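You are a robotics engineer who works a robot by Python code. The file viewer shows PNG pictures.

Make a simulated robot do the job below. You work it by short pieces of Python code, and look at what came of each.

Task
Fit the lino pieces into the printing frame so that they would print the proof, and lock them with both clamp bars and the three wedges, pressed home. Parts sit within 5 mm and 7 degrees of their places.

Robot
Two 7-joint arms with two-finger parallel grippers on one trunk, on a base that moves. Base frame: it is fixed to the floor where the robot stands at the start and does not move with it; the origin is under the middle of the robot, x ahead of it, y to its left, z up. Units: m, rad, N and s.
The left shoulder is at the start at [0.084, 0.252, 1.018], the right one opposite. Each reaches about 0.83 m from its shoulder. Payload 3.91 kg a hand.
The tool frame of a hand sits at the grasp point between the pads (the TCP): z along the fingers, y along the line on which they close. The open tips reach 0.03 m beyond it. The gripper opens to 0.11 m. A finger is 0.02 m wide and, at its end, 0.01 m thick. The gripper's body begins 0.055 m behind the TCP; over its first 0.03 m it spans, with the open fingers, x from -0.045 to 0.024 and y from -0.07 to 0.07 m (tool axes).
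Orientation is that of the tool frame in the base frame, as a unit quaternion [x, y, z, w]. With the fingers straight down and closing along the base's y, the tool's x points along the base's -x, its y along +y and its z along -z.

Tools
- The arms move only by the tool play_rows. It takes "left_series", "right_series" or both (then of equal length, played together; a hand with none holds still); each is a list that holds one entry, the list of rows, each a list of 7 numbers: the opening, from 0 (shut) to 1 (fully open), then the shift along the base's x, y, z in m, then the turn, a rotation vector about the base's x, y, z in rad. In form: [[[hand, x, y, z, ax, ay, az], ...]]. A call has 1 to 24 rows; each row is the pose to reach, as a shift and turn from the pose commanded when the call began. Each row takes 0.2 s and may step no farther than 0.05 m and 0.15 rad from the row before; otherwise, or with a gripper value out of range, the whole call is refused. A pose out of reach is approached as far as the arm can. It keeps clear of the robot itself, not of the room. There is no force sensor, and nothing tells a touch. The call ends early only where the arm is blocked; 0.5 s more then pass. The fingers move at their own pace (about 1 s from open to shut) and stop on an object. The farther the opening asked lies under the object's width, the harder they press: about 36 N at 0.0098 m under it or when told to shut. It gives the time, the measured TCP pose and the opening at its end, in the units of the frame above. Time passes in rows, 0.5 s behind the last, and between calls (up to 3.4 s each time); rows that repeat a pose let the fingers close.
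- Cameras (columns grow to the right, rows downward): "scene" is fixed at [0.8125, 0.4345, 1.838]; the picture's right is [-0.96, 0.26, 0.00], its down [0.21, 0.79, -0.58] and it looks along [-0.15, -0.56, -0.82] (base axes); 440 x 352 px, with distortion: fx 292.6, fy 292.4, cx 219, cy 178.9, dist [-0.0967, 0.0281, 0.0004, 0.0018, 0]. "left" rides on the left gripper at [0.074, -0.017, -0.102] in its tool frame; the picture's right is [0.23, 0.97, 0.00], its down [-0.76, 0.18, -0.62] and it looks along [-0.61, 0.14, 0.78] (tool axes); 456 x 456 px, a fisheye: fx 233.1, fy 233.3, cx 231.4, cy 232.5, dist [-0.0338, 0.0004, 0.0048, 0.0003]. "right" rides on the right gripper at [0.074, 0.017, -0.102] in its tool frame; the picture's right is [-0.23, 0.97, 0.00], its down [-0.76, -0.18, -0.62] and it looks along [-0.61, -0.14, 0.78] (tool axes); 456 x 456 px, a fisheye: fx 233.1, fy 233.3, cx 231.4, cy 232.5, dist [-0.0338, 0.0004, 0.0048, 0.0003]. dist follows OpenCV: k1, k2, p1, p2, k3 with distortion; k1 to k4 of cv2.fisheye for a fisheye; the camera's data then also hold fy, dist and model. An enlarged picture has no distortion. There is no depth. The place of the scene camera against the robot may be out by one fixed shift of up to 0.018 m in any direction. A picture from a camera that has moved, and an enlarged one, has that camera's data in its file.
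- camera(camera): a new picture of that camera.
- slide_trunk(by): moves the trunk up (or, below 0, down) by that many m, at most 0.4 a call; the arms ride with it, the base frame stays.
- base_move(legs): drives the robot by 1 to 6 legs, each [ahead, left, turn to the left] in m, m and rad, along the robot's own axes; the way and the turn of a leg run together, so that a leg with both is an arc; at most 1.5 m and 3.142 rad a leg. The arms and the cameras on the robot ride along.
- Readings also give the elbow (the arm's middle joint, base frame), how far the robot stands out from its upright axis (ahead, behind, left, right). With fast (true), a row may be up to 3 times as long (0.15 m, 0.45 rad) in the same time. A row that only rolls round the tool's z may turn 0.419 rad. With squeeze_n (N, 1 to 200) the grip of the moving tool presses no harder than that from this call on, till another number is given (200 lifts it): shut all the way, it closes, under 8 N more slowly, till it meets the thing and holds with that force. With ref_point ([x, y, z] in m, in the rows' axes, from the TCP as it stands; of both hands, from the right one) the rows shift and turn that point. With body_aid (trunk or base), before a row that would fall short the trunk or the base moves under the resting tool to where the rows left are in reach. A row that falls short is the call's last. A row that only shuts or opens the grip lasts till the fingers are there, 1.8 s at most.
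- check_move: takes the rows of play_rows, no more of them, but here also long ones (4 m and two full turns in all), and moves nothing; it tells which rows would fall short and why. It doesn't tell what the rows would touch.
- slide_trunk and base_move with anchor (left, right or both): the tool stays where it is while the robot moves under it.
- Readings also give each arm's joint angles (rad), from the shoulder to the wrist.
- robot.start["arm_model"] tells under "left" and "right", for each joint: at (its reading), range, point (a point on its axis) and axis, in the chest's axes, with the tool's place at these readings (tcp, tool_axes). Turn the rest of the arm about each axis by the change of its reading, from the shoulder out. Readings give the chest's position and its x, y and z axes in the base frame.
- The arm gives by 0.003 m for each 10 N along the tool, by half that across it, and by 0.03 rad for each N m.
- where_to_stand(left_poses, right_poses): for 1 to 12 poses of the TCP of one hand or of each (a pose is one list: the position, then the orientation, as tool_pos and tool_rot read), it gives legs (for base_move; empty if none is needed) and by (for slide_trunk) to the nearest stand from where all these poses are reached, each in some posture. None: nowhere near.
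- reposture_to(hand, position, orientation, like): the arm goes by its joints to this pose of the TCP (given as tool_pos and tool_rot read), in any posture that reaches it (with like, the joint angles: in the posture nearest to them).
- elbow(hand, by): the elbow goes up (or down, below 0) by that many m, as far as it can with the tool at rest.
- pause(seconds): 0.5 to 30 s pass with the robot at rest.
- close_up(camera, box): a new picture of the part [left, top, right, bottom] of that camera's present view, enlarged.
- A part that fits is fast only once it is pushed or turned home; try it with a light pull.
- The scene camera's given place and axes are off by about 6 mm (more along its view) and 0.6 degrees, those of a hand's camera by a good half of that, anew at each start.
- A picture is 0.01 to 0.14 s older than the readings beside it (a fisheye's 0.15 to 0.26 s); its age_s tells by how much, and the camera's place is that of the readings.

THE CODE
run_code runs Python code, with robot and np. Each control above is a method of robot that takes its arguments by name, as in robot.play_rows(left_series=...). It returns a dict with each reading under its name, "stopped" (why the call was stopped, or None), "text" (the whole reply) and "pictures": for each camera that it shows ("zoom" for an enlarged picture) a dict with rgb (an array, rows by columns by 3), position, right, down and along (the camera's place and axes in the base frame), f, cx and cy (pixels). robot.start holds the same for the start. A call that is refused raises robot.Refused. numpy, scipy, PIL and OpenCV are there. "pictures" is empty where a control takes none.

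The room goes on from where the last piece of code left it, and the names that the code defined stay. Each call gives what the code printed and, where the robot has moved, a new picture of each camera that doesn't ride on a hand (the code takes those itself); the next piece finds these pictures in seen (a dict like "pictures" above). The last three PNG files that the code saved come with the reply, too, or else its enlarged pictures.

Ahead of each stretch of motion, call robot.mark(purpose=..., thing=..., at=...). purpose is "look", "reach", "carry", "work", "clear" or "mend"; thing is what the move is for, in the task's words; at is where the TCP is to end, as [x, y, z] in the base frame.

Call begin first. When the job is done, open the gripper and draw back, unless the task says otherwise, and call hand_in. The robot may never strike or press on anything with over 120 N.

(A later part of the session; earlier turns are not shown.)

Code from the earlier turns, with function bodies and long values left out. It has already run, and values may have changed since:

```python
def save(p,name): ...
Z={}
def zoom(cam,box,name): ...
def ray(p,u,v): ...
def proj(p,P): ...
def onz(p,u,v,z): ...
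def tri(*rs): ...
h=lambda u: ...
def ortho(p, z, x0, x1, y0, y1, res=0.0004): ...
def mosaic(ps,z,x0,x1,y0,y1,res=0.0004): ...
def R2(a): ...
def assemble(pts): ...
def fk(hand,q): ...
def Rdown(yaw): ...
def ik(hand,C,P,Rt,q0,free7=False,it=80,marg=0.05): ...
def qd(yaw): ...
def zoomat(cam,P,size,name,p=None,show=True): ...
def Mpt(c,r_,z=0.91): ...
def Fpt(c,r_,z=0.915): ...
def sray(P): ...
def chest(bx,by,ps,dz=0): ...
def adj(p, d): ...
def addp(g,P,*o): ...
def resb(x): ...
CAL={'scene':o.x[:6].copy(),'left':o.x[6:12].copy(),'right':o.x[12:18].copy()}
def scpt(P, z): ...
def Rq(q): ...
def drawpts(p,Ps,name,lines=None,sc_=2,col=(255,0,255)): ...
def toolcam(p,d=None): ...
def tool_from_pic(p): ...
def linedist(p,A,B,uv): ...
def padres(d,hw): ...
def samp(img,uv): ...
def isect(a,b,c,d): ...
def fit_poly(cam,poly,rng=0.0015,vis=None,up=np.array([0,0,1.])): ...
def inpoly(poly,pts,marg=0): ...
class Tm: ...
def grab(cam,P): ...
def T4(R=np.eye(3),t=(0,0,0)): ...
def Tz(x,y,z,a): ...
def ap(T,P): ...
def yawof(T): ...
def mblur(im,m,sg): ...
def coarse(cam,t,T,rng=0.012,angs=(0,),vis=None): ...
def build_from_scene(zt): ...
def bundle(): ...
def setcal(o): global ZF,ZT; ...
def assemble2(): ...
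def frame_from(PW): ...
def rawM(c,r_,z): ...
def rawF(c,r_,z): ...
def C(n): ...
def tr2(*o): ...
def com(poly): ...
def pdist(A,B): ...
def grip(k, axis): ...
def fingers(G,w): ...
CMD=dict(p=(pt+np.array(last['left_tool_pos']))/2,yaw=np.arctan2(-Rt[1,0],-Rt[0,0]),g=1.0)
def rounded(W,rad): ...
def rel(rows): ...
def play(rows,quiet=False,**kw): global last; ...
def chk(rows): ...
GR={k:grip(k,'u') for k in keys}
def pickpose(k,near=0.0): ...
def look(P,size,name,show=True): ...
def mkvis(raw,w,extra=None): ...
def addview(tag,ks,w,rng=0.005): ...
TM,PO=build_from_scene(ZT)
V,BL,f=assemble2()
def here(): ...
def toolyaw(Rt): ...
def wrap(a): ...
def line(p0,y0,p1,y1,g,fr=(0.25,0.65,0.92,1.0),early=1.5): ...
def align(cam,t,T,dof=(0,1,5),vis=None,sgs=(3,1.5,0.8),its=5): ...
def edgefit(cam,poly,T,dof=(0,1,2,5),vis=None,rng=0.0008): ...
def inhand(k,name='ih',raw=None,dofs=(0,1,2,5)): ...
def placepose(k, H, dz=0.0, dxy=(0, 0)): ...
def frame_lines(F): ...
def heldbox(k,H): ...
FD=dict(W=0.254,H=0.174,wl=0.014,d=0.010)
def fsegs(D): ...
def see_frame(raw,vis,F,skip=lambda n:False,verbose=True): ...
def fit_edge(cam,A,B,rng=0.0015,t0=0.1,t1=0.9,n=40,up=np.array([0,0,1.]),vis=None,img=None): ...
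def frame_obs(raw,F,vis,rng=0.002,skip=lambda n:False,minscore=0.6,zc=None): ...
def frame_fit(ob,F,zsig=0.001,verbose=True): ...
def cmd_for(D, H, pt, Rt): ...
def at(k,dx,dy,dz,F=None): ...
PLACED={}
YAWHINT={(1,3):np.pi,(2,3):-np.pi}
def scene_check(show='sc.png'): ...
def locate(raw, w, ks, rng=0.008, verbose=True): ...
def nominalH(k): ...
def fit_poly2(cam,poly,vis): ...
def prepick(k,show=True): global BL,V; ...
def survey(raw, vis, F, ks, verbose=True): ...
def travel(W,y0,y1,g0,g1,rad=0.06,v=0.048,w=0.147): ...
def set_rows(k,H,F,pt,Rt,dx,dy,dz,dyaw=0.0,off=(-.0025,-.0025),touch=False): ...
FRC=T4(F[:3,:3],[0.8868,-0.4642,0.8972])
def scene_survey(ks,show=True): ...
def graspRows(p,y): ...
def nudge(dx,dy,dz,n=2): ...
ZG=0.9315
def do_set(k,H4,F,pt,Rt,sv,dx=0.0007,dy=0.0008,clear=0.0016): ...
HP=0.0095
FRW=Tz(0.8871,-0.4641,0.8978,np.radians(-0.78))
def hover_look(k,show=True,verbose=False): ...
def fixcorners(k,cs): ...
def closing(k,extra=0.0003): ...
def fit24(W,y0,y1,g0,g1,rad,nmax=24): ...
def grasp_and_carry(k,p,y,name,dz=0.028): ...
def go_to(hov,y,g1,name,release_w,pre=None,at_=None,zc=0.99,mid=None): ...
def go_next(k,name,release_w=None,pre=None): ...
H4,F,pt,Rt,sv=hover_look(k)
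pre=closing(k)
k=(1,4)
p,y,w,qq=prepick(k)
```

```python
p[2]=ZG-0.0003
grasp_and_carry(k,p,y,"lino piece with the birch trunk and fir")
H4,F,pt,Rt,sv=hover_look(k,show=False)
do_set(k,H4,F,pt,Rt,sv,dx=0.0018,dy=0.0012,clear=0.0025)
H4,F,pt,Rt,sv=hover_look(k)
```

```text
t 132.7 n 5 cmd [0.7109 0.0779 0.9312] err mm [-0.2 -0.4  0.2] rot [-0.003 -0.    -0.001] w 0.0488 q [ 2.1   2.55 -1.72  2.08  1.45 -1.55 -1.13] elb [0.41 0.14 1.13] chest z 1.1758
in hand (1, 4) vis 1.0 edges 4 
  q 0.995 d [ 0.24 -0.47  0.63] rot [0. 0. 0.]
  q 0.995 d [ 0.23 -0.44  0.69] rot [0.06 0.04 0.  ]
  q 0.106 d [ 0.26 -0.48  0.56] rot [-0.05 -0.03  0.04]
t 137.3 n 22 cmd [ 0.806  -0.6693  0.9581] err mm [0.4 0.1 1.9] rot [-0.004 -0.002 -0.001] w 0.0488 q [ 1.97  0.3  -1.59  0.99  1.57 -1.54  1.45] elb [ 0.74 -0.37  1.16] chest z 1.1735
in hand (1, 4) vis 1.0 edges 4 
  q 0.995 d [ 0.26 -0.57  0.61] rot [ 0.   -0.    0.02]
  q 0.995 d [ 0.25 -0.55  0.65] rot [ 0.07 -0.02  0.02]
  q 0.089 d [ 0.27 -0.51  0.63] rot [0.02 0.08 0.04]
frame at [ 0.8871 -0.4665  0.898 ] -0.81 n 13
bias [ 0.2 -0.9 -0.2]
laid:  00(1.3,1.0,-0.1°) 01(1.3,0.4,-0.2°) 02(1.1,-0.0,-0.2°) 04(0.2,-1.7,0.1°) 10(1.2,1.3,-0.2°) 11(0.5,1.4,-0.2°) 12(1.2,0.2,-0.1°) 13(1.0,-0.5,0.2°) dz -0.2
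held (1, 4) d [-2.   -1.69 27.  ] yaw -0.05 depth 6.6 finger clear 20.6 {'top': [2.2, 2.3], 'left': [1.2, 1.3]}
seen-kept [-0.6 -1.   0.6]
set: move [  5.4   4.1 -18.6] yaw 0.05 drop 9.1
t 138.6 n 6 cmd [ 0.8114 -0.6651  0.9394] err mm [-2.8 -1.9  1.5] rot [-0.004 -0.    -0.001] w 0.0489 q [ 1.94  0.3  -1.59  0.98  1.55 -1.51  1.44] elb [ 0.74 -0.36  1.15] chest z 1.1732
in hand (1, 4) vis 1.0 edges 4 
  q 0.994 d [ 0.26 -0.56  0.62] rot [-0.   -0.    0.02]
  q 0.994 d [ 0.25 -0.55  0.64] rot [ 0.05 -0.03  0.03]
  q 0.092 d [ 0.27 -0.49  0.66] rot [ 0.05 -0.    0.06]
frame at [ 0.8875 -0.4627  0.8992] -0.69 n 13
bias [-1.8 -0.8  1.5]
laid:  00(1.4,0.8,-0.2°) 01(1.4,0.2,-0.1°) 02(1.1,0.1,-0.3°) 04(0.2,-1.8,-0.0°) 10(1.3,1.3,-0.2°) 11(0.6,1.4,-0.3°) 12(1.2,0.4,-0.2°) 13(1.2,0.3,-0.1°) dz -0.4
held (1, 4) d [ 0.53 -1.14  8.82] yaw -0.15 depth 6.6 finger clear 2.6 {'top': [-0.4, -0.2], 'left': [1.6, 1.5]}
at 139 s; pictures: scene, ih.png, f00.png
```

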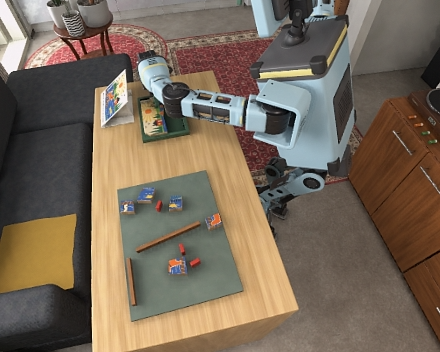

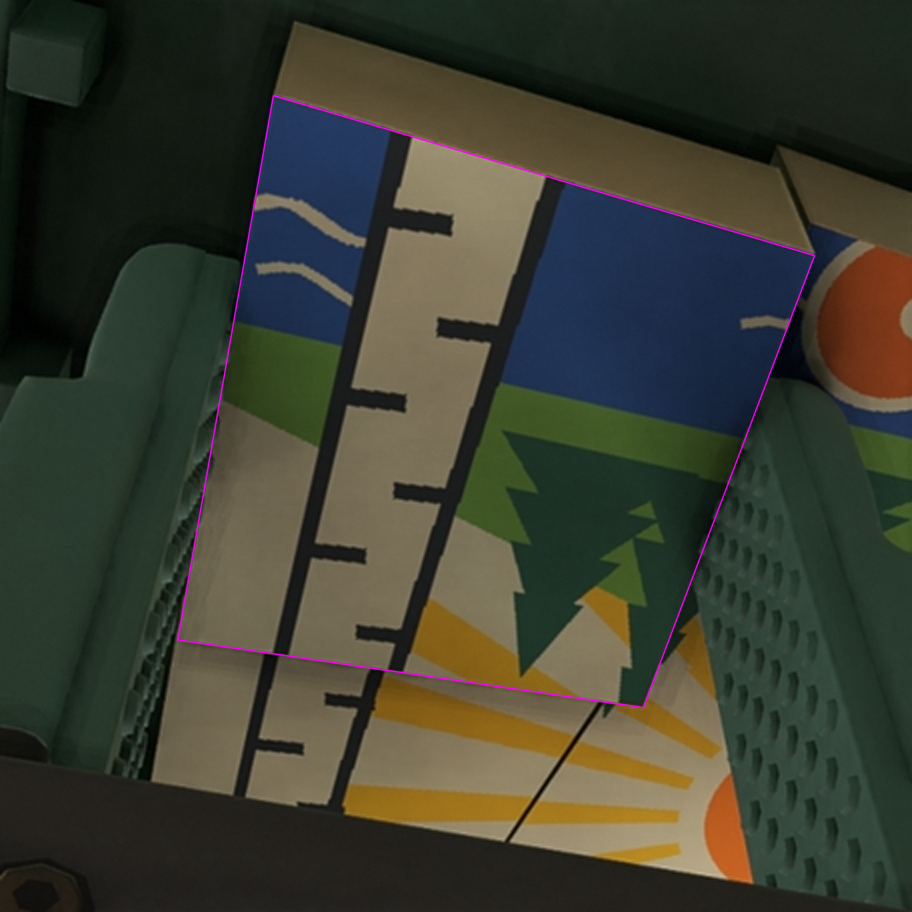

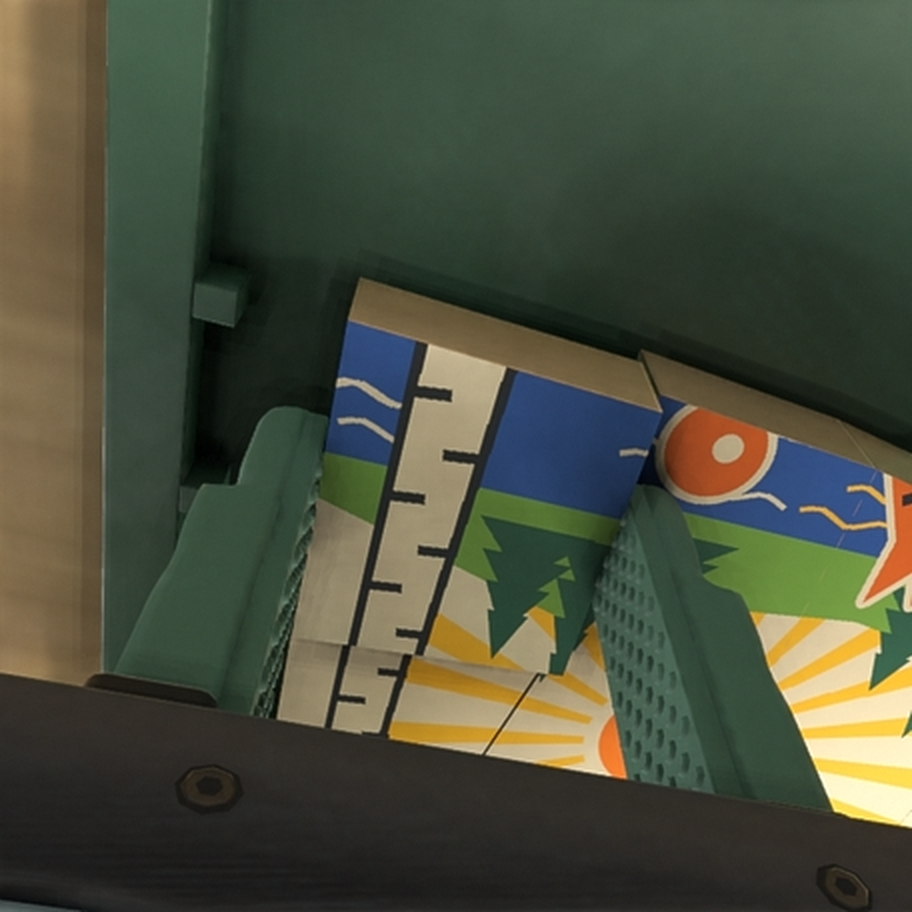

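```python
pre=closing(k)
PLACED[k]=BL[k]
go_next((2,0),"lino piece with the reeds",release_w=0.050,pre=pre)
scene_survey(list(PLACED))
k=(2,0); p,y,w,qq=prepick(k)
```

```text
closing [0.  1.8 0. ]
t 142.9 n 20 cmd [ 0.8174 -0.1165  0.964 ] err mm [-1.6 -0.5  0.1] rot [-0.003 -0.002  0.003] w 0.0578 q [ 2.01  1.95 -1.62  2.1   1.55 -1.55  2.24] elb [0.6  0.1  1.16] chest z 1.172
 scene (0, 0) q 0.99 d [ 0.5 -0.7] yaw -0.1
 scene (0, 1) q 0.97 d [ 0.4 -0.5] yaw -0.3
 scene (0, 2) q 0.98 d [ 0.3 -0.5] yaw -0.4
 scene (0, 3) q 0.98 d [ 0.6 -1.8] yaw -0.1
 scene (0, 4) q 0.99 d [ 0.6 -3.4] yaw 0.1
 scene (1, 0) q 1.00 d [ 0.3 -0.6] yaw -0.0
 scene (1, 1) q 0.99 d [-0.3 -0.5] yaw -0.1
 scene (1, 2) q 0.98 d [ 0.3 -0.3] yaw -0.1
 scene (1, 3) q 0.96 d [ 0.6 -0.7] yaw 0.2
 scene (1, 4) q 0.99 d [ 0.3 -0.9] yaw -0.1
(2, 0) q 0.979 vis 1.0 d4 [-1.7  3.1 -2.2] bias [-0.6  0.3 -1. ] edge [0.87 0.   0.85 0.76] dpoly [[0.0, 0.2], [0.1, 0.2], [0.1, 0.3], [0.2, -0.0]]
grip cmd [ 0.8174 -0.1132  0.9298] move [  0.    3.3 -34.2] 0.3 w 0.0435 block [227.8 148.5]
at 143 s; pictures: scene, sc.png, pick.png
```

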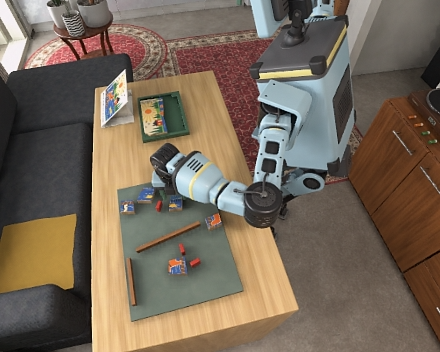

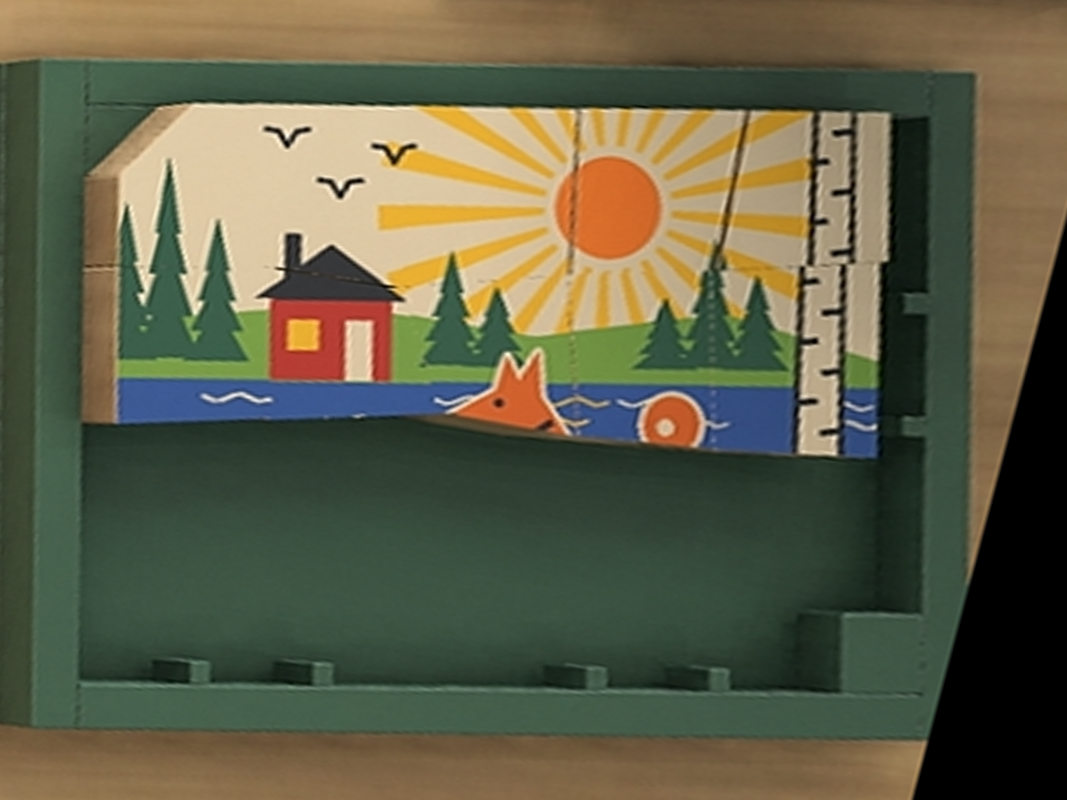

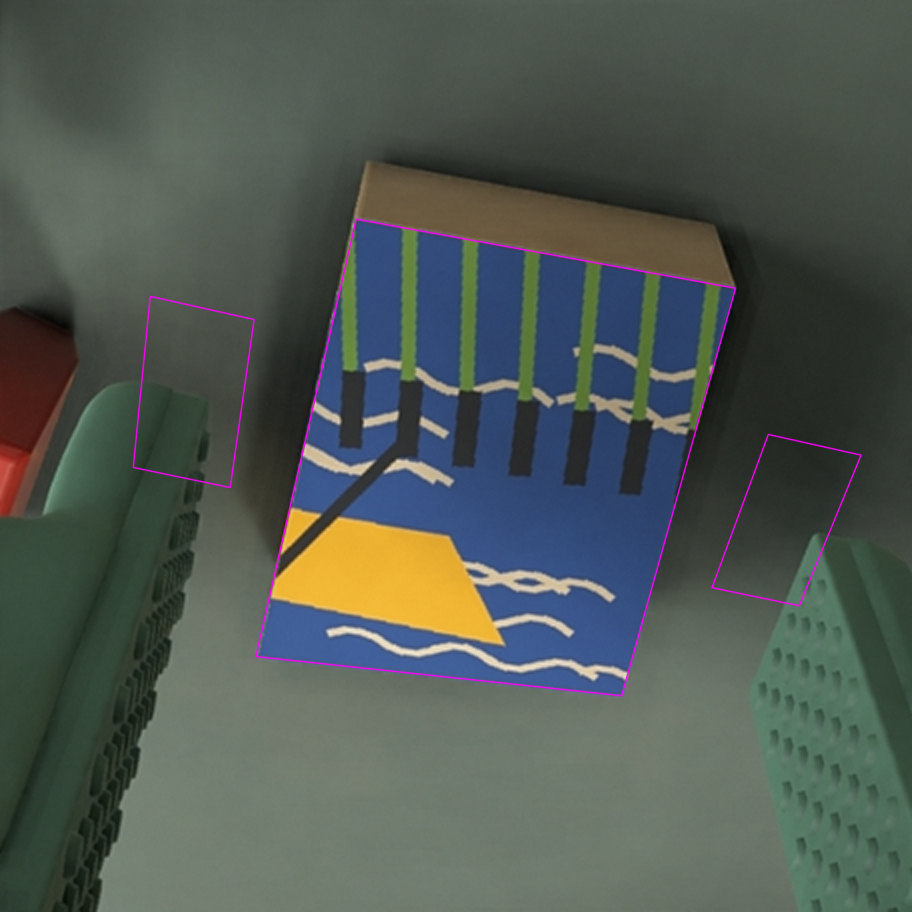

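```python
p[2]=ZG-0.0003; p[1]-=0.001
grasp_and_carry(k,p,y,"lino piece with the reeds")
H4,F,pt,Rt,sv=hover_look(k,show=False)
do_set(k,H4,F,pt,Rt,sv,dx=0.0014,dy=0.0010)
H4,F,pt,Rt,sv=hover_look(k)
```

```text
t 145.1 n 5 cmd [ 0.8174 -0.1142  0.9312] err mm [-0.7  0.1  0.3] rot [-0.003 -0.002 -0.002] w 0.0423 q [ 1.97  1.95 -1.7   2.09  1.5  -1.44  2.23] elb [0.61 0.1  1.16] chest z 1.172
in hand (2, 0) vis 1.0 edges 4 
  q 0.985 d [-0.18 -0.5   1.49] rot [ 0.  -0.   0.1]
  q 0.985 d [-0.18 -0.5   1.49] rot [-0.02 -0.09  0.06]
  q 0.777 d [-0.19 -0.63  1.7 ] rot [-0.12  0.47  0.47]
t 148.3 n 15 cmd [ 0.7602 -0.4867  0.9572] err mm [-0.4  1.1 -0.1] rot [ 0.004 -0.    -0.001] w 0.0423 q [ 1.95  0.88 -1.59  1.88  1.54 -1.54  1.69] elb [ 0.78 -0.18  1.15] chest z 1.1764
in hand (2, 0) vis 1.0 edges 4 
  q 0.987 d [-0.21 -0.52  1.49] rot [-0.    0.    0.11]
  q 0.987 d [-0.21 -0.48  1.42] rot [ 0.08 -0.02  0.11]
  q 0.606 d [-0.18 -0.65  1.67] rot [-0.09  0.39  0.43]
frame at [ 0.8871 -0.4635  0.8976] -0.7 n 4
bias [ 0.2  0.3 -0.9]
laid:  10(0.8,0.2,-0.1°) 12(0.5,0.5,-0.3°) 13(0.7,0.0,-0.0°) 14(0.3,-0.2,-0.2°) dz -0.0
held (2, 0) d [-2.11 -3.1  26.71] yaw -0.09 depth 7.5 finger clear 19.3 {'top': [3.1, 3.0]}
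seen-kept [-0.3  0.7  0.9]
set: move [  5.    4.3 -27.4] yaw 0.09 drop 0.2
t 149.6 n 6 cmd [ 0.7652 -0.4823  0.9298] err mm [-1.6 -0.9  2.2] rot [ 0.     0.    -0.002] w 0.0423 q [ 1.9   0.89 -1.6   1.88  1.49 -1.5   1.67] elb [ 0.78 -0.18  1.15] chest z 1.1764
in hand (2, 0) vis 1.0 edges 3 
  q 0.988 d [-0.2  -0.47  1.44] rot [-0.   -0.    0.11]
  q 0.988 d [-0.2  -0.48  1.46] rot [-0.03 -0.05  0.09]
  q 0.066 d [-0.29 -0.75  0.36] rot [-2.51  3.2   0.82]
frame at [ 0.8871 -0.4631  0.8974] -0.89 n 3
bias [-1.1 -0.3  0.9]
laid:  13(2.6,-1.0,-0.2°) 14(2.0,-1.2,-0.2°) dz -0.4
held (2, 0) d [ 1.53 -0.17  1.2 ] yaw -0.05 depth 7.4 finger clear -5.8 {}
at 150 s; pictures: scene, ih.png, f00.png
```

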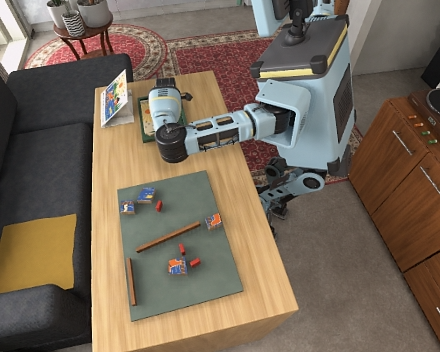

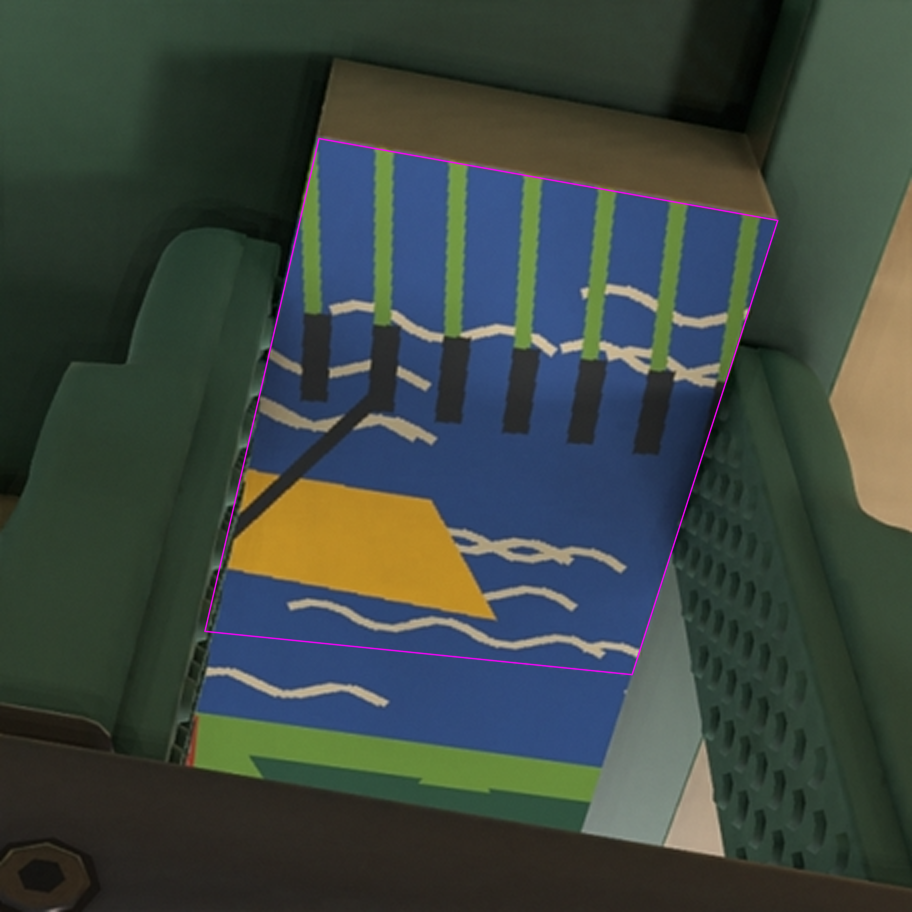

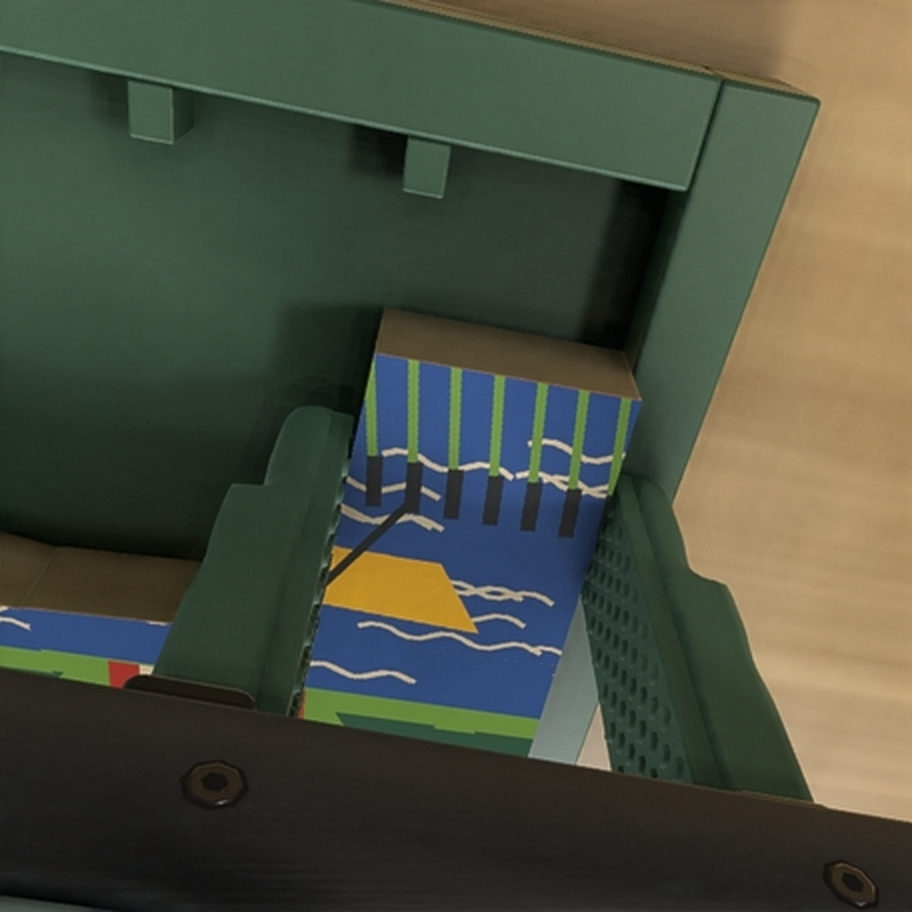

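```python
raw,pt,Rt=here(); Z['left7']=raw
zoomat('left',ap(FRW,[-0.172,-0.055,0]),100,'slot1',p=raw); zoomat('left',ap(FRW,[-0.172,-0.175,0]),90,'slot2',p=raw)
PLACED[k]=BL[k]
go_next((2,1),"lino piece with the boat",release_w=0.0437)
scene_survey([(1,0),(1,1),(2,0)])
k=(2,1); p,y,w,qq=prepick(k)
import os; os.utime('slot1.png'); 
```

```text
t 153.4 n 15 cmd [ 0.915 -0.177  0.964] err mm [-0.2 -0.8 -0.2] rot [ 0.001 -0.002  0.002] w 0.0633 q [ 1.91  1.61 -1.53  1.72  1.57 -1.54  1.98] elb [0.7  0.04 1.16] chest z 1.1737
 scene (1, 0) q 0.99 d [ 0.5 -0.6] yaw -0.0
 scene (1, 1) q 0.99 d [-0.1 -0.6] yaw -0.3
 scene (2, 0) q 0.98 d [ 0.4 -0.7] yaw -0.0
(2, 1) q 0.989 vis 1.0 d4 [-1.1  0.8 -0.4] bias [ 1.3 -0.8 -0.8] edge [0.76 0.9  0.91 0.89] dpoly [[0.3, 0.2], [0.0, 0.0], [0.1, 0.2], [0.2, -0.1]]
grip cmd [ 0.9139 -0.1747  0.9314] move [ -1.1   2.3 -32.6] 0.2 w 0.0488 block [227.7 148.5]
at 153 s; pictures: scene, sc.png, pick.png, slot1.png
```

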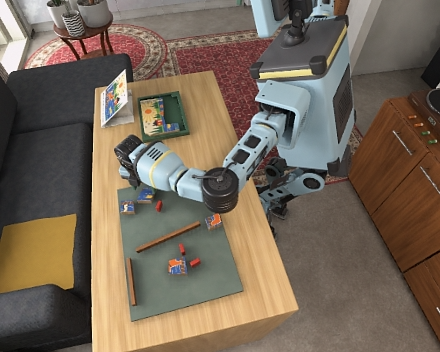

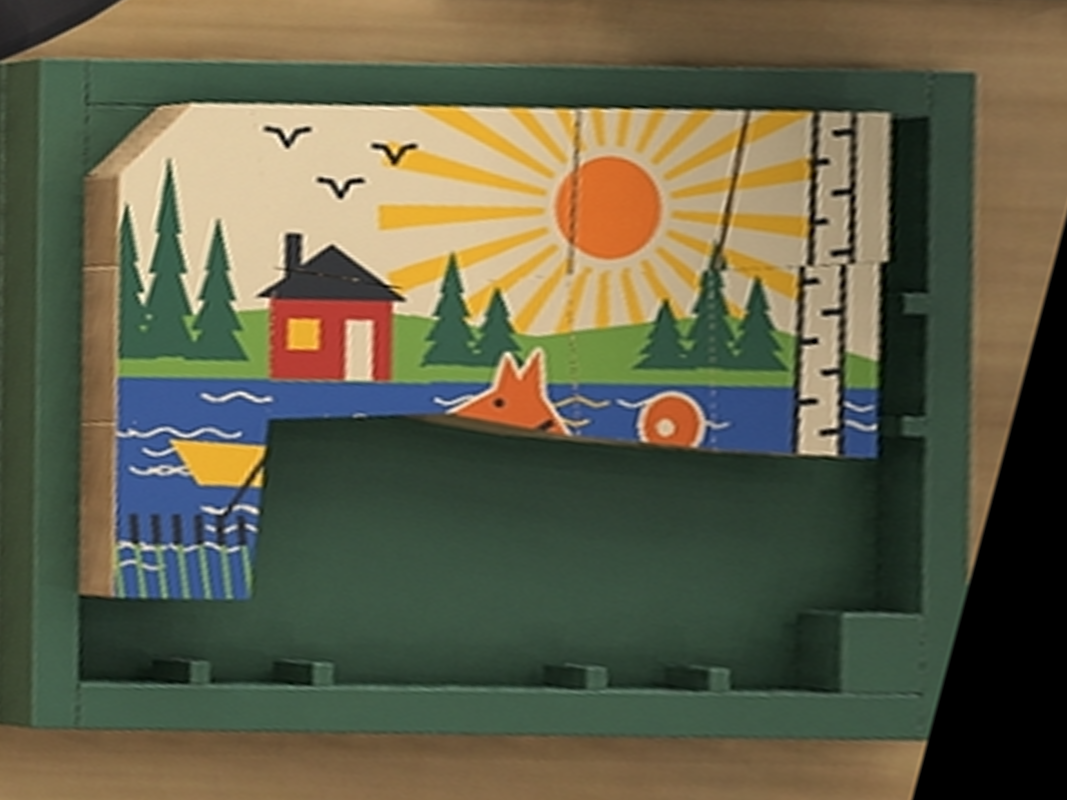

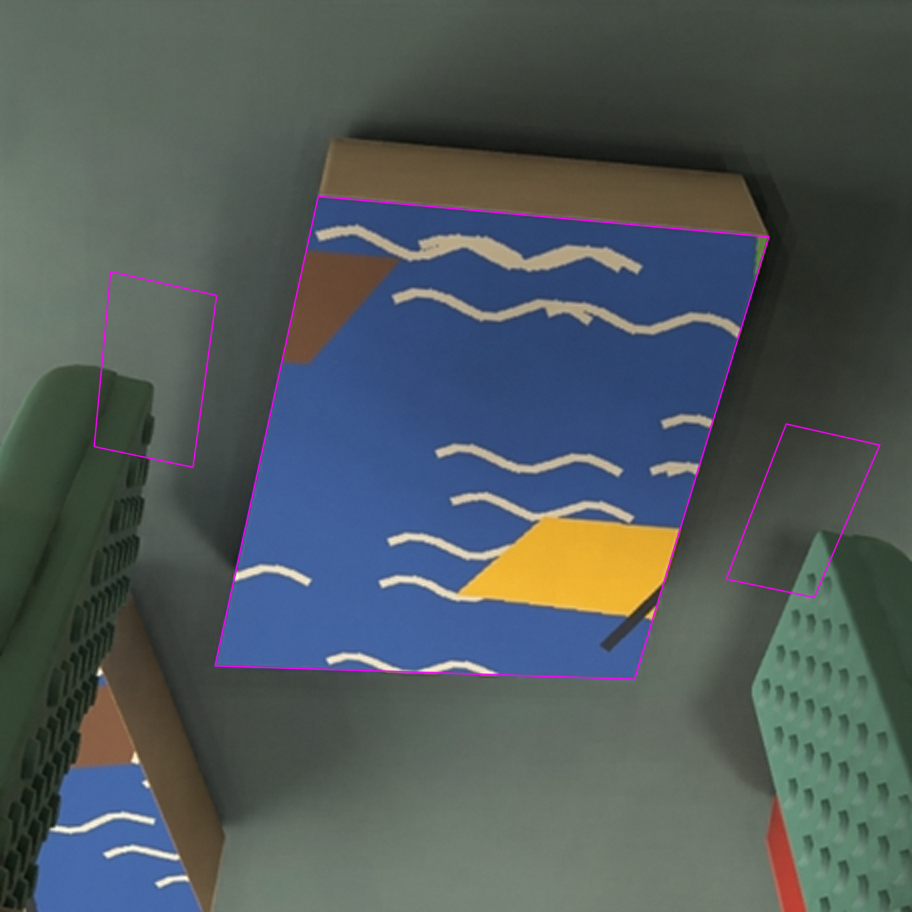

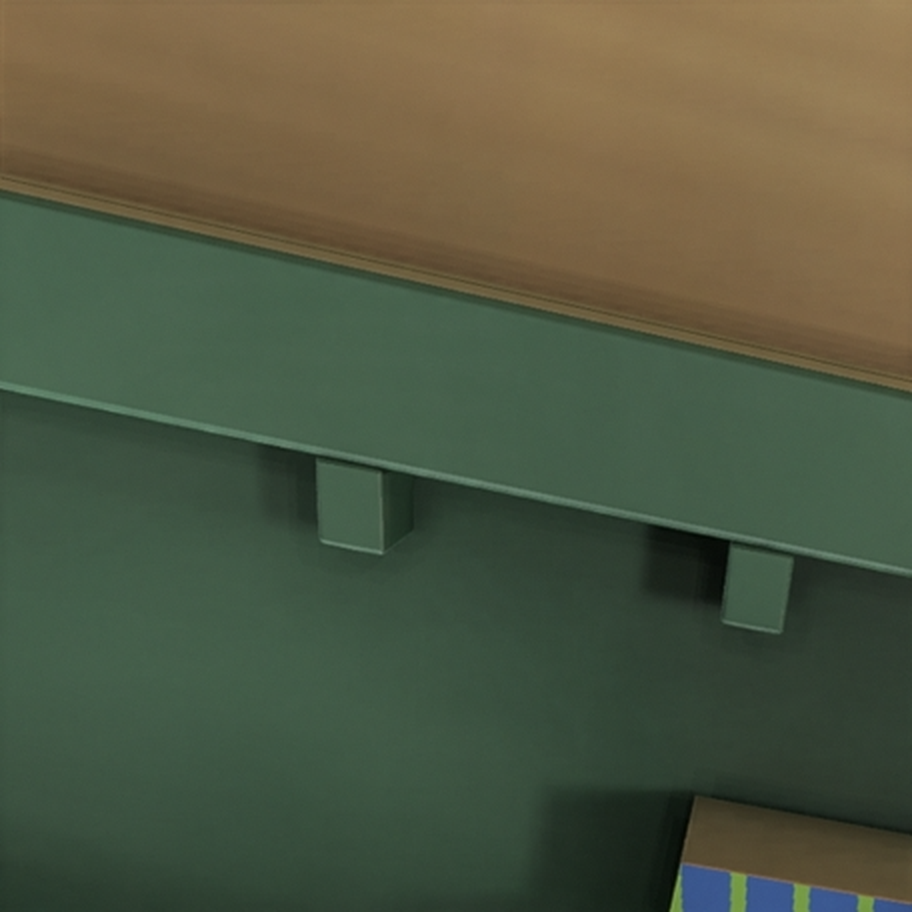

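```python
Fi=np.linalg.inv(F); zr=F[2,3]
for nm,n,uv in [('outer','slot1',(450,289)),('inner','slot1',(550,500)),('ribB L','slot1',(319,545)),('ribB R','slot1',(385,554)),('ribA L','slot1',(722,625)),('ribA R','slot1',(783,634)),('B','f00',(820,100)),('a','f00',(688,192))]:
    print(nm,(ap(Fi,onz(C(n),h(uv[0]),h(uv[1]),zr))*1000).round(1))
_fs=fsegs
def fsegs(D):
    S=_fs(D)
    for i,(a,b) in enumerate([(-.001,-.032),(-.04,-.07),(-.078,-.115),(-.115,-.152),(-.161,-.19),(-.198,-.229)]): S['nearS_O%d'%i]=([-D['H']-0.0001,a,0],[-D['H']-0.0001,b,0])
    return S
def frame_obs(raw,F,vis,rng=0.002,skip=lambda n:False,minscore=0.6,zc=None):
    S=fsegs(FD); ob=[]; cr=adj(raw,CAL['left']); zc={} if zc is None else zc; ol=ap(np.linalg.inv(F),cr['position'])
    for n,(a,b) in S.items():
        if skip(n): continue
        if (n[:5]=='nearO' and ol[0]<-0.185) or (n[:5]=='nearS' and ol[0]>-0.176) or (n[:5]=='leftO' and ol[1]>0.012) or (n[:6]=='rightO' and ol[1]<-0.266) or (n[:4]=='farO' and ol[0]>0.012): continue
        A,B=ap(F,a),ap(F,b); mid=(A+B)/2; uv=proj(cr,np.array([A,B]))
        if np.linalg.norm(uv-232,axis=1).min()>262 or vis(A+np.linspace(.1,.9,9)[:,None]*(B-A)).mean()<0.45: continue
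        cam=None
        for c_ in zc.values():
            u=proj(c_,np.array([A,B]))
            if u.min()>12 and u.max()<444: cam=c_
        if cam is None: cam=zc[n]=adj(zoomat('left',mid,100,'tmp',p=raw,show=False),CAL['left'])
        e=fit_edge(cam,A,B,rng,vis=vis)
        if e is not None and e[2]>minscore: ob.append((n,e[0],e[1],e[2],cam['position']))
    return ob
p[2]=ZG
grasp_and_carry(k,p,y,"lino piece with the boat")
H4,F,pt,Rt,sv=hover_look(k,show=False)
do_set(k,H4,F,pt,Rt,sv,dx=0.0018,dy=0.0012,clear=0.0025)
H4,F,pt,Rt,sv=hover_look(k)
```

```text
outer [-187.6  -65.4    0. ]
inner [-173.9  -56.3    0. ]
ribB L [-166.5  -77.     0. ]
ribB R [-166.8  -71.1    0. ]
ribA L [-166.5  -39.6    0. ]
ribA R [-166.7  -33.8    0. ]
B [-187.4   13.5    0. ]
a [-173.6   -0.1    0. ]
t 155.6 n 5 cmd [ 0.9139 -0.1747  0.9315] err mm [-0.9 -0.5  1.3] rot [0.003 0.002 0.   ] w 0.0476 q [ 1.85  1.61 -1.57  1.72  1.55 -1.44  1.99] elb [0.7  0.04 1.16] chest z 1.1737
in hand (2, 1) vis 1.0 edges 4 
  q 0.988 d [0.21 0.93 0.16] rot [-0.   -0.   -0.13]
  q 0.988 d [0.22 0.96 0.1 ] rot [ 0.06  0.03 -0.11]
  q 0.082 d [ 0.19  0.99 -0.01] rot [ 0.21  0.01 -0.09]
t 158.8 n 15 cmd [ 0.7597 -0.5321  0.9585] err mm [0.2 0.5 0.3] rot [-0.004  0.002 -0.002] w 0.0476 q [ 1.95  0.75 -1.58  1.74  1.54 -1.54  1.59] elb [ 0.79 -0.22  1.16] chest z 1.1763
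in hand (2, 1) vis 1.0 edges 4 
  q 0.982 d [0.2  0.92 0.14] rot [ 0.   -0.   -0.13]
  q 0.982 d [0.19 0.86 0.25] rot [-0.11 -0.05 -0.16]
  q 0.081 d [0.19 0.93 0.06] rot [ 0.08  0.03 -0.07]
frame at [ 0.8868 -0.4631  0.8969] -0.82 n 10
bias [ 1.7  1.7 -0.4]
laid:  13(2.0,-0.2,-0.1°) 14(1.6,-0.3,-0.2°) 20(1.9,0.5,-0.2°) dz -0.4
held (2, 1) d [-0.51 -2.41 27.81] yaw -0.16 depth 6.1 finger clear 22.1 {'left': [3.1, 3.0]}
seen-kept [-2.1 -0.1 -0.2]
set: move [  4.8   4.4 -19.4] yaw 0.16 drop 8.6
t 160.0 n 6 cmd [ 0.7645 -0.5278  0.9391] err mm [-0.6 -0.9  3. ] rot [-0.006  0.004 -0.003] w 0.0476 q [ 1.92  0.76 -1.59  1.74  1.52 -1.51  1.58] elb [ 0.78 -0.22  1.15] chest z 1.1749
in hand (2, 1) vis 1.0 edges 4 
  q 0.981 d [0.21 0.91 0.15] rot [ 0.   -0.   -0.13]
  q 0.981 d [0.19 0.86 0.25] rot [-0.1  -0.06 -0.16]
  q 0.107 d [0.2  0.92 0.09] rot [ 0.08  0.1  -0.03]
frame at [ 0.8876 -0.4633  0.8986] -0.74 n 10
bias [-1.4 -0.6  1.9]
laid:  13(1.4,0.4,0.0°) 20(1.5,0.3,-0.1°) dz 0.4
held (2, 1) d [ 0.38 -0.13  9.11] yaw -0.09 depth 6.1 finger clear 2.6 {'left': [0.6, 0.4]}
at 160 s; pictures: scene, ih.png, f00.png
```

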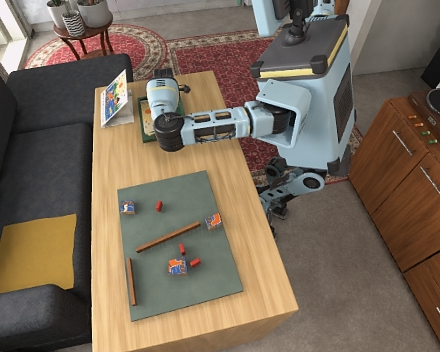

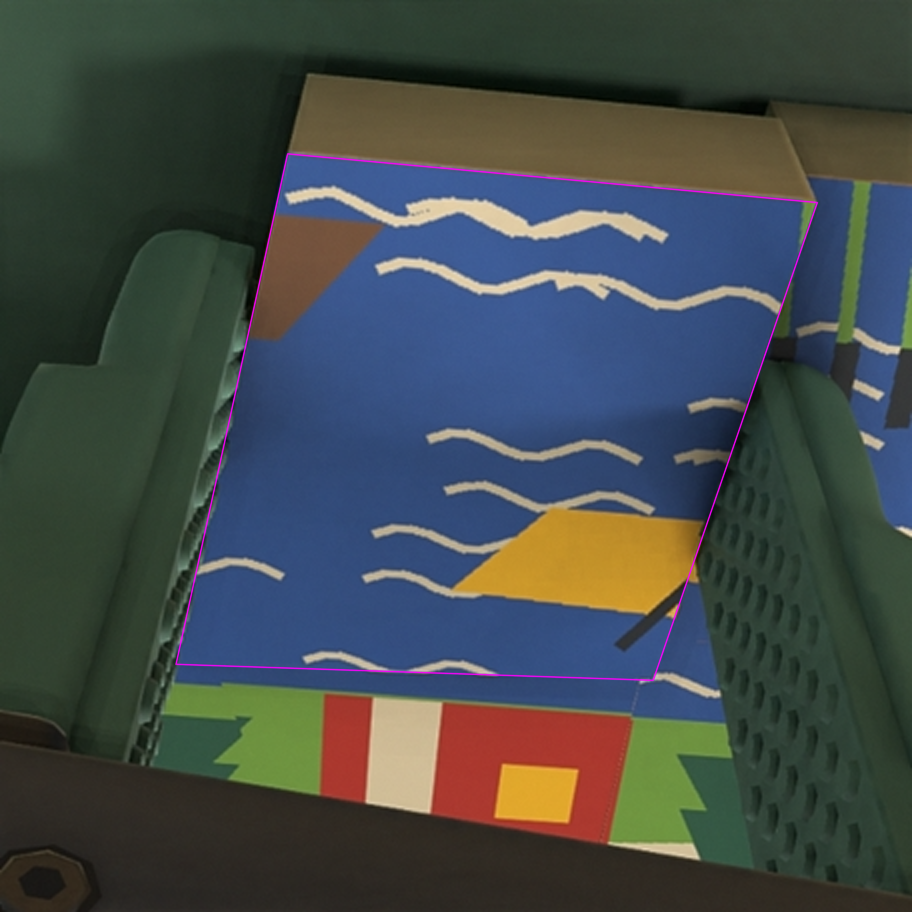

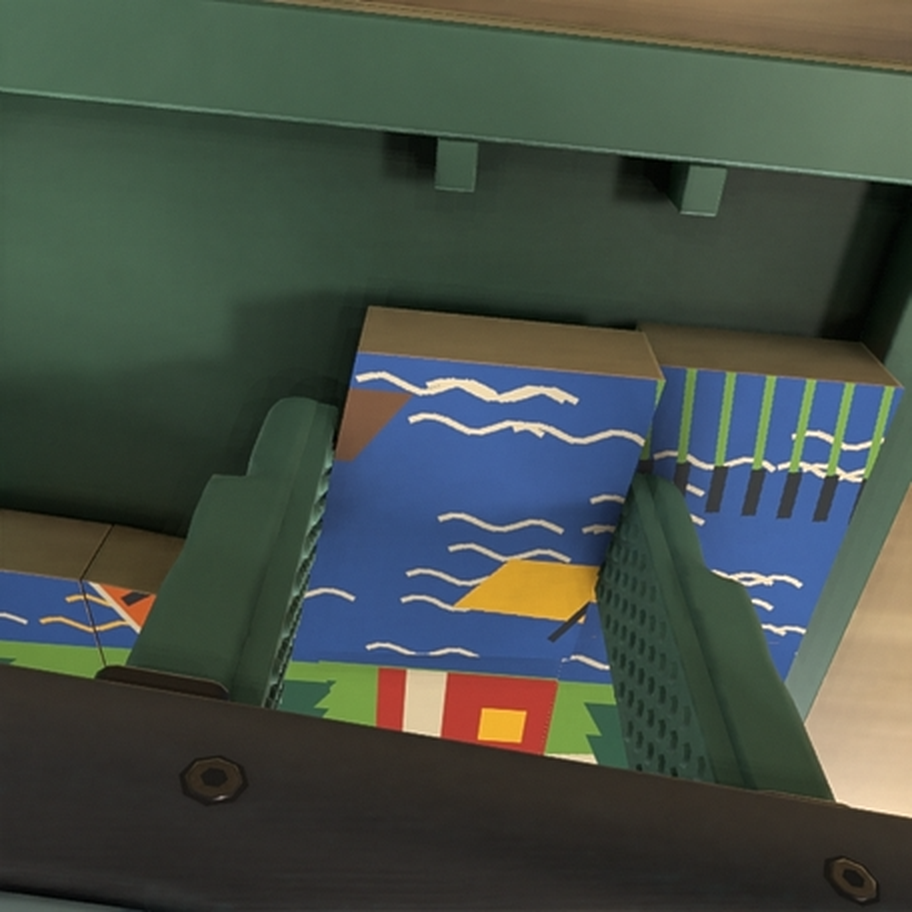

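```python
ZW=0.9198
WP=[np.array([onz(C('w1'),h(u),h(v),ZW) for u,v in [(372,383),(440,392),(499,238),(433,228)]]),
    np.array([onz(C('w2'),h(u),h(v),ZW) for u,v in [(314,195),(362,179),(398,293),(351,311)]]),
    np.array([onz(C('w2'),h(u),h(v),ZW) for u,v in [(472,452),(595,386),(617,428),(494,496)]])]
G,w,_=GR[(2,2)]; Gw=PO[(2,2)]@np.linalg.inv(BL[(2,2)])@G; print([round(min(pdist(f_,o_) for f_ in fingers(Gw,w+0.014)),4) for o_ in WP])
pre=closing(k)
PLACED[k]=BL[k]
go_next((2,2),"lino piece with the dog's front legs",release_w=0.049,pre=pre)
scene_survey([(1,1),(1,2),(2,0),(2,1)])
k=(2,2); p,y,w,qq=prepick(k)
```

```text
[np.float64(0.1704), np.float64(0.01), np.float64(0.046)]
closing [1.1 0.  0. ]
t 164.7 n 22 cmd [0.8598 0.118  0.964 ] err mm [0.3 2.  0.3] rot [-0.006  0.     0.001] w 0.0646 q [ 2.04  2.12 -1.6   1.48  1.55 -1.57 -0.  ] elb [0.55 0.12 1.16] chest z 1.1711
 scene (1, 1) q 0.99 d [ 0.1 -1.3] yaw -0.0
 scene (1, 2) q 0.98 d [ 0.5 -1.1] yaw 0.1
 scene (2, 0) q 0.98 d [ 0.5 -1.4] yaw -0.0
 scene (2, 1) q 0.98 d [-1.  -1.8] yaw -0.4
(2, 2) q 0.993 vis 1.0 d4 [-1.   0.4 -2.5] bias [-0.6  1.2 -0.4] edge [0.9  0.92 0.93 0.84] dpoly [[0.2, 0.3], [-0.1, 0.0], [-0.0, 0.0], [-0.2, 0.2]]
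grip cmd [0.8611 0.1177 0.9288] move [  1.3  -0.3 -35.2] 0.2 w 0.0506 block [227.8 148.5]
at 165 s; pictures: scene, sc.png, pick.png
```

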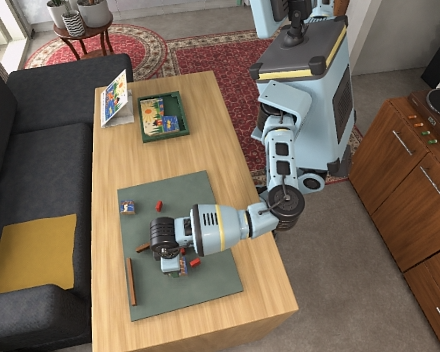

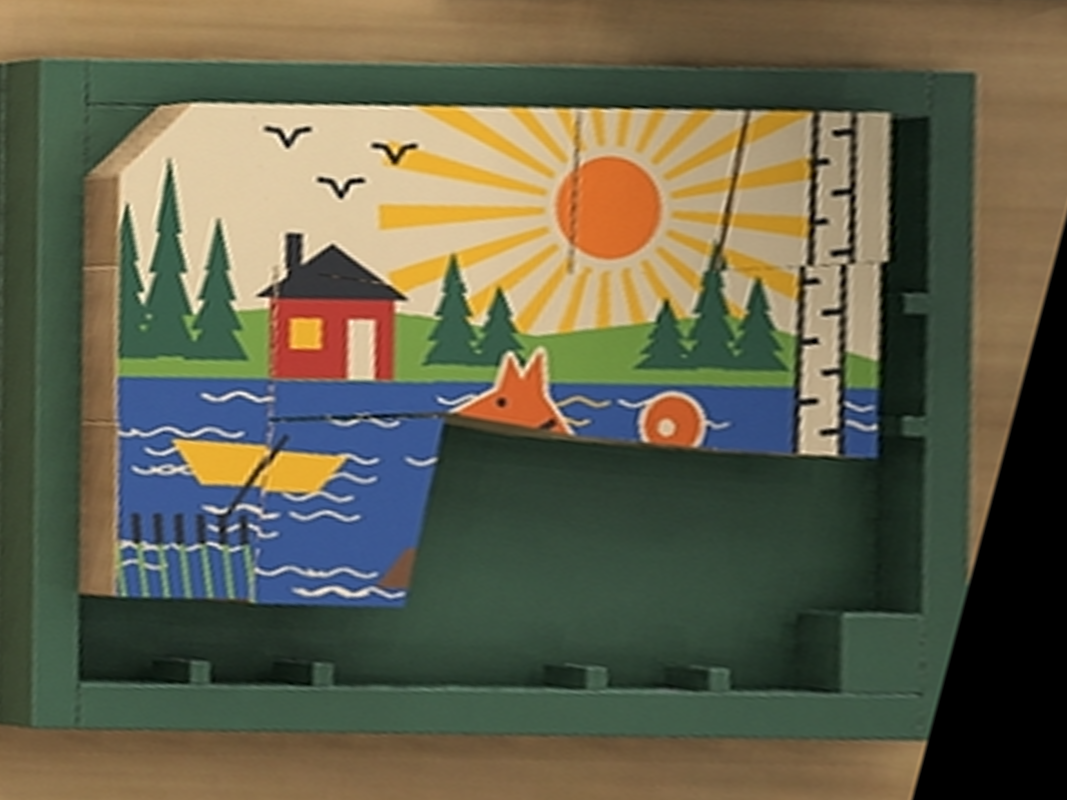

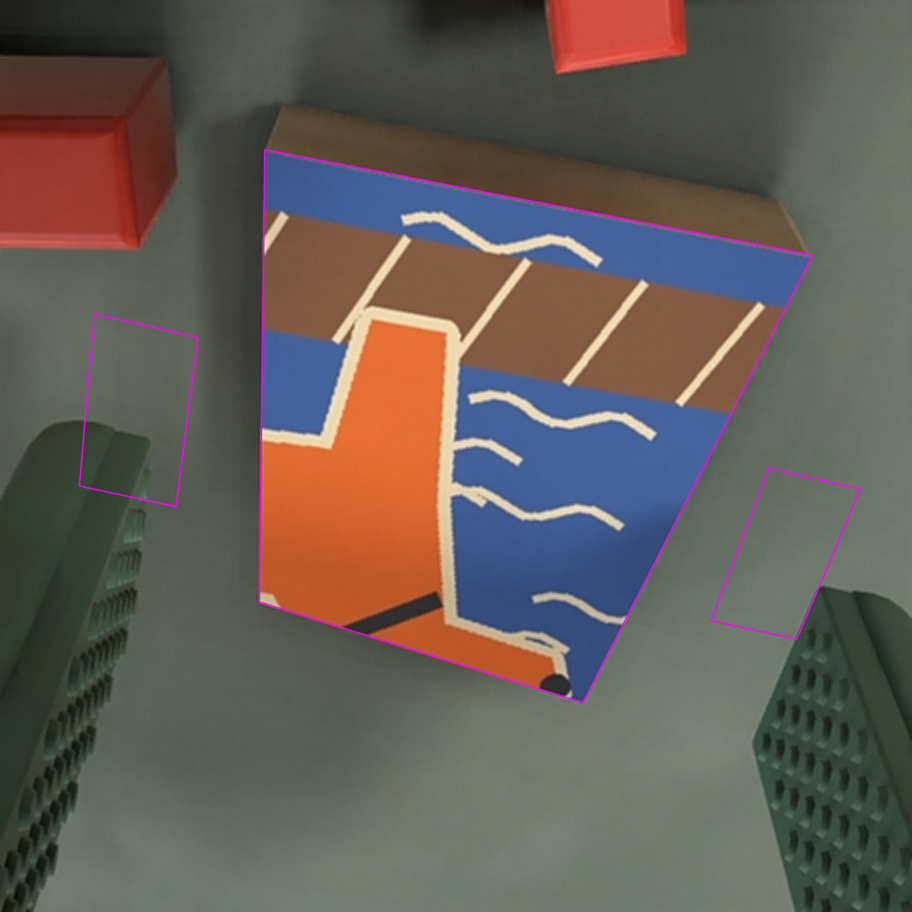

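```python
def grasp_and_carry(k,p,y,name,dz=0.028,zup=0.992,rad=0.04):
    robot.mark(purpose='reach',thing=name,at=p.tolist())
    r=play(graspRows(p,y),squeeze_n=15); w=GR[k][1]
    assert w-0.005<r['left_grip_width']<w+0.003, 'grip width'
    H4,H6,qq=inhand(k); assert qq>0.95 and 0.03-H4[2,3]>0.0033, 'depth'
    TT=FRC@T4(t=(-.002,-.003,HP+dz))@BL[k]@np.linalg.inv(H4); hp=TT[:3,3]; hy=toolyaw(TT[:3,:3])
    up=CMD['p'].copy(); up[2]=zup; ov=hp.copy(); ov[2]=0.992
    rows,kw=fit24([CMD['p'],up,ov,hp],CMD['yaw'],hy,0,0,rad); assert chk(rows)
    robot.mark(purpose='carry',thing=name,at=(hp-[0,0,dz]).tolist())
    play(rows,**kw)
p[2]=ZG-0.0005
grasp_and_carry(k,p,y,"lino piece with the dog's front legs",zup=1.01,rad=0.03)
H4,F,pt,Rt,sv=hover_look(k,show=False)
do_set(k,H4,F,pt,Rt,sv,dx=0.0020,dy=0.0012,clear=0.0025)
H4,F,pt,Rt,sv=hover_look(k)
```

```text
t 167.3 n 5 cmd [0.8611 0.1177 0.931 ] err mm [-0.2  0.3  0.8] rot [-0.006  0.    -0.002] w 0.0485 q [ 2.04  2.1  -1.71  1.47  1.56 -1.48 -0.  ] elb [0.55 0.13 1.15] chest z 1.1711
in hand (2, 2) vis 1.0 edges 4 
  q 0.996 d [-0.97  0.29  0.41] rot [0.   0.   0.15]
  q 0.996 d [-0.92  0.3   0.3 ] rot [ 0.09 -0.11  0.16]
  q 0.040 d [-0.95  0.28  0.33] rot [ 0.15 -0.16  0.19]
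t 171.6 n 21 cmd [ 0.7671 -0.5819  0.9583] err mm [-0.3 -0.2  1.2] rot [-0.    -0.004 -0.002] w 0.0485 q [ 1.96  0.6  -1.57  1.55  1.54 -1.55  1.64] elb [ 0.78 -0.28  1.16] chest z 1.1734
in hand (2, 2) vis 1.0 edges 4 
  q 0.995 d [-0.89  0.29  0.39] rot [-0.   -0.    0.13]
  q 0.995 d [-0.84  0.3   0.28] rot [ 0.08 -0.12  0.14]
  q 0.065 d [-0.62  0.26  0.07] rot [ 0.55 -0.04  0.27]
frame at [ 0.8879 -0.465   0.8966] -0.83 n 12
bias [ 0.1 -0.3 -1. ]
laid:  10(1.6,0.9,-0.1°) 12(1.6,0.6,0.0°) 14(1.4,0.6,-0.1°) 20(1.7,0.3,-0.2°) 21(0.1,-0.0,-0.5°) dz 0.1
held (2, 2) d [-2.76 -2.51 27.54] yaw -0.07 depth 6.4 finger clear 21.0 {'top': [3.6, 3.8], 'left': [3.0, 2.6]}
seen-kept [ 0.3 -0.1  0. ]
set: move [  5.8   4.4 -19.1] yaw 0.07 drop 8.9
t 172.9 n 6 cmd [ 0.7729 -0.5775  0.9392] err mm [-3.  -2.4  2.2] rot [-0.004  0.    -0.003] w 0.0484 q [ 1.92  0.61 -1.58  1.55  1.52 -1.52  1.62] elb [ 0.78 -0.27  1.15] chest z 1.1742
in hand (2, 2) vis 1.0 edges 4 
  q 0.994 d [-0.89  0.29  0.39] rot [ 0.   -0.    0.13]
  q 0.995 d [-0.84  0.3   0.28] rot [ 0.08 -0.12  0.14]
  q 0.135 d [-0.64  0.27  0.13] rot [0.41 0.03 0.23]
frame at [ 0.8877 -0.4643  0.8987] -0.86 n 11
bias [-1.9 -2.5  1.9]
laid:  10(1.9,1.1,-0.1°) 12(1.8,0.6,0.0°) 14(1.5,0.3,-0.1°) 20(1.8,1.2,-0.2°) 21(1.2,1.1,0.1°) dz -0.1
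held (2, 2) d [ 1.17 -1.15  9.35] yaw -0.11 depth 6.4 finger clear 3.1 {'top': [0.2, 0.4], 'left': [2.0, 2.2]}
at 173 s; pictures: scene, ih.png, f00.png
```

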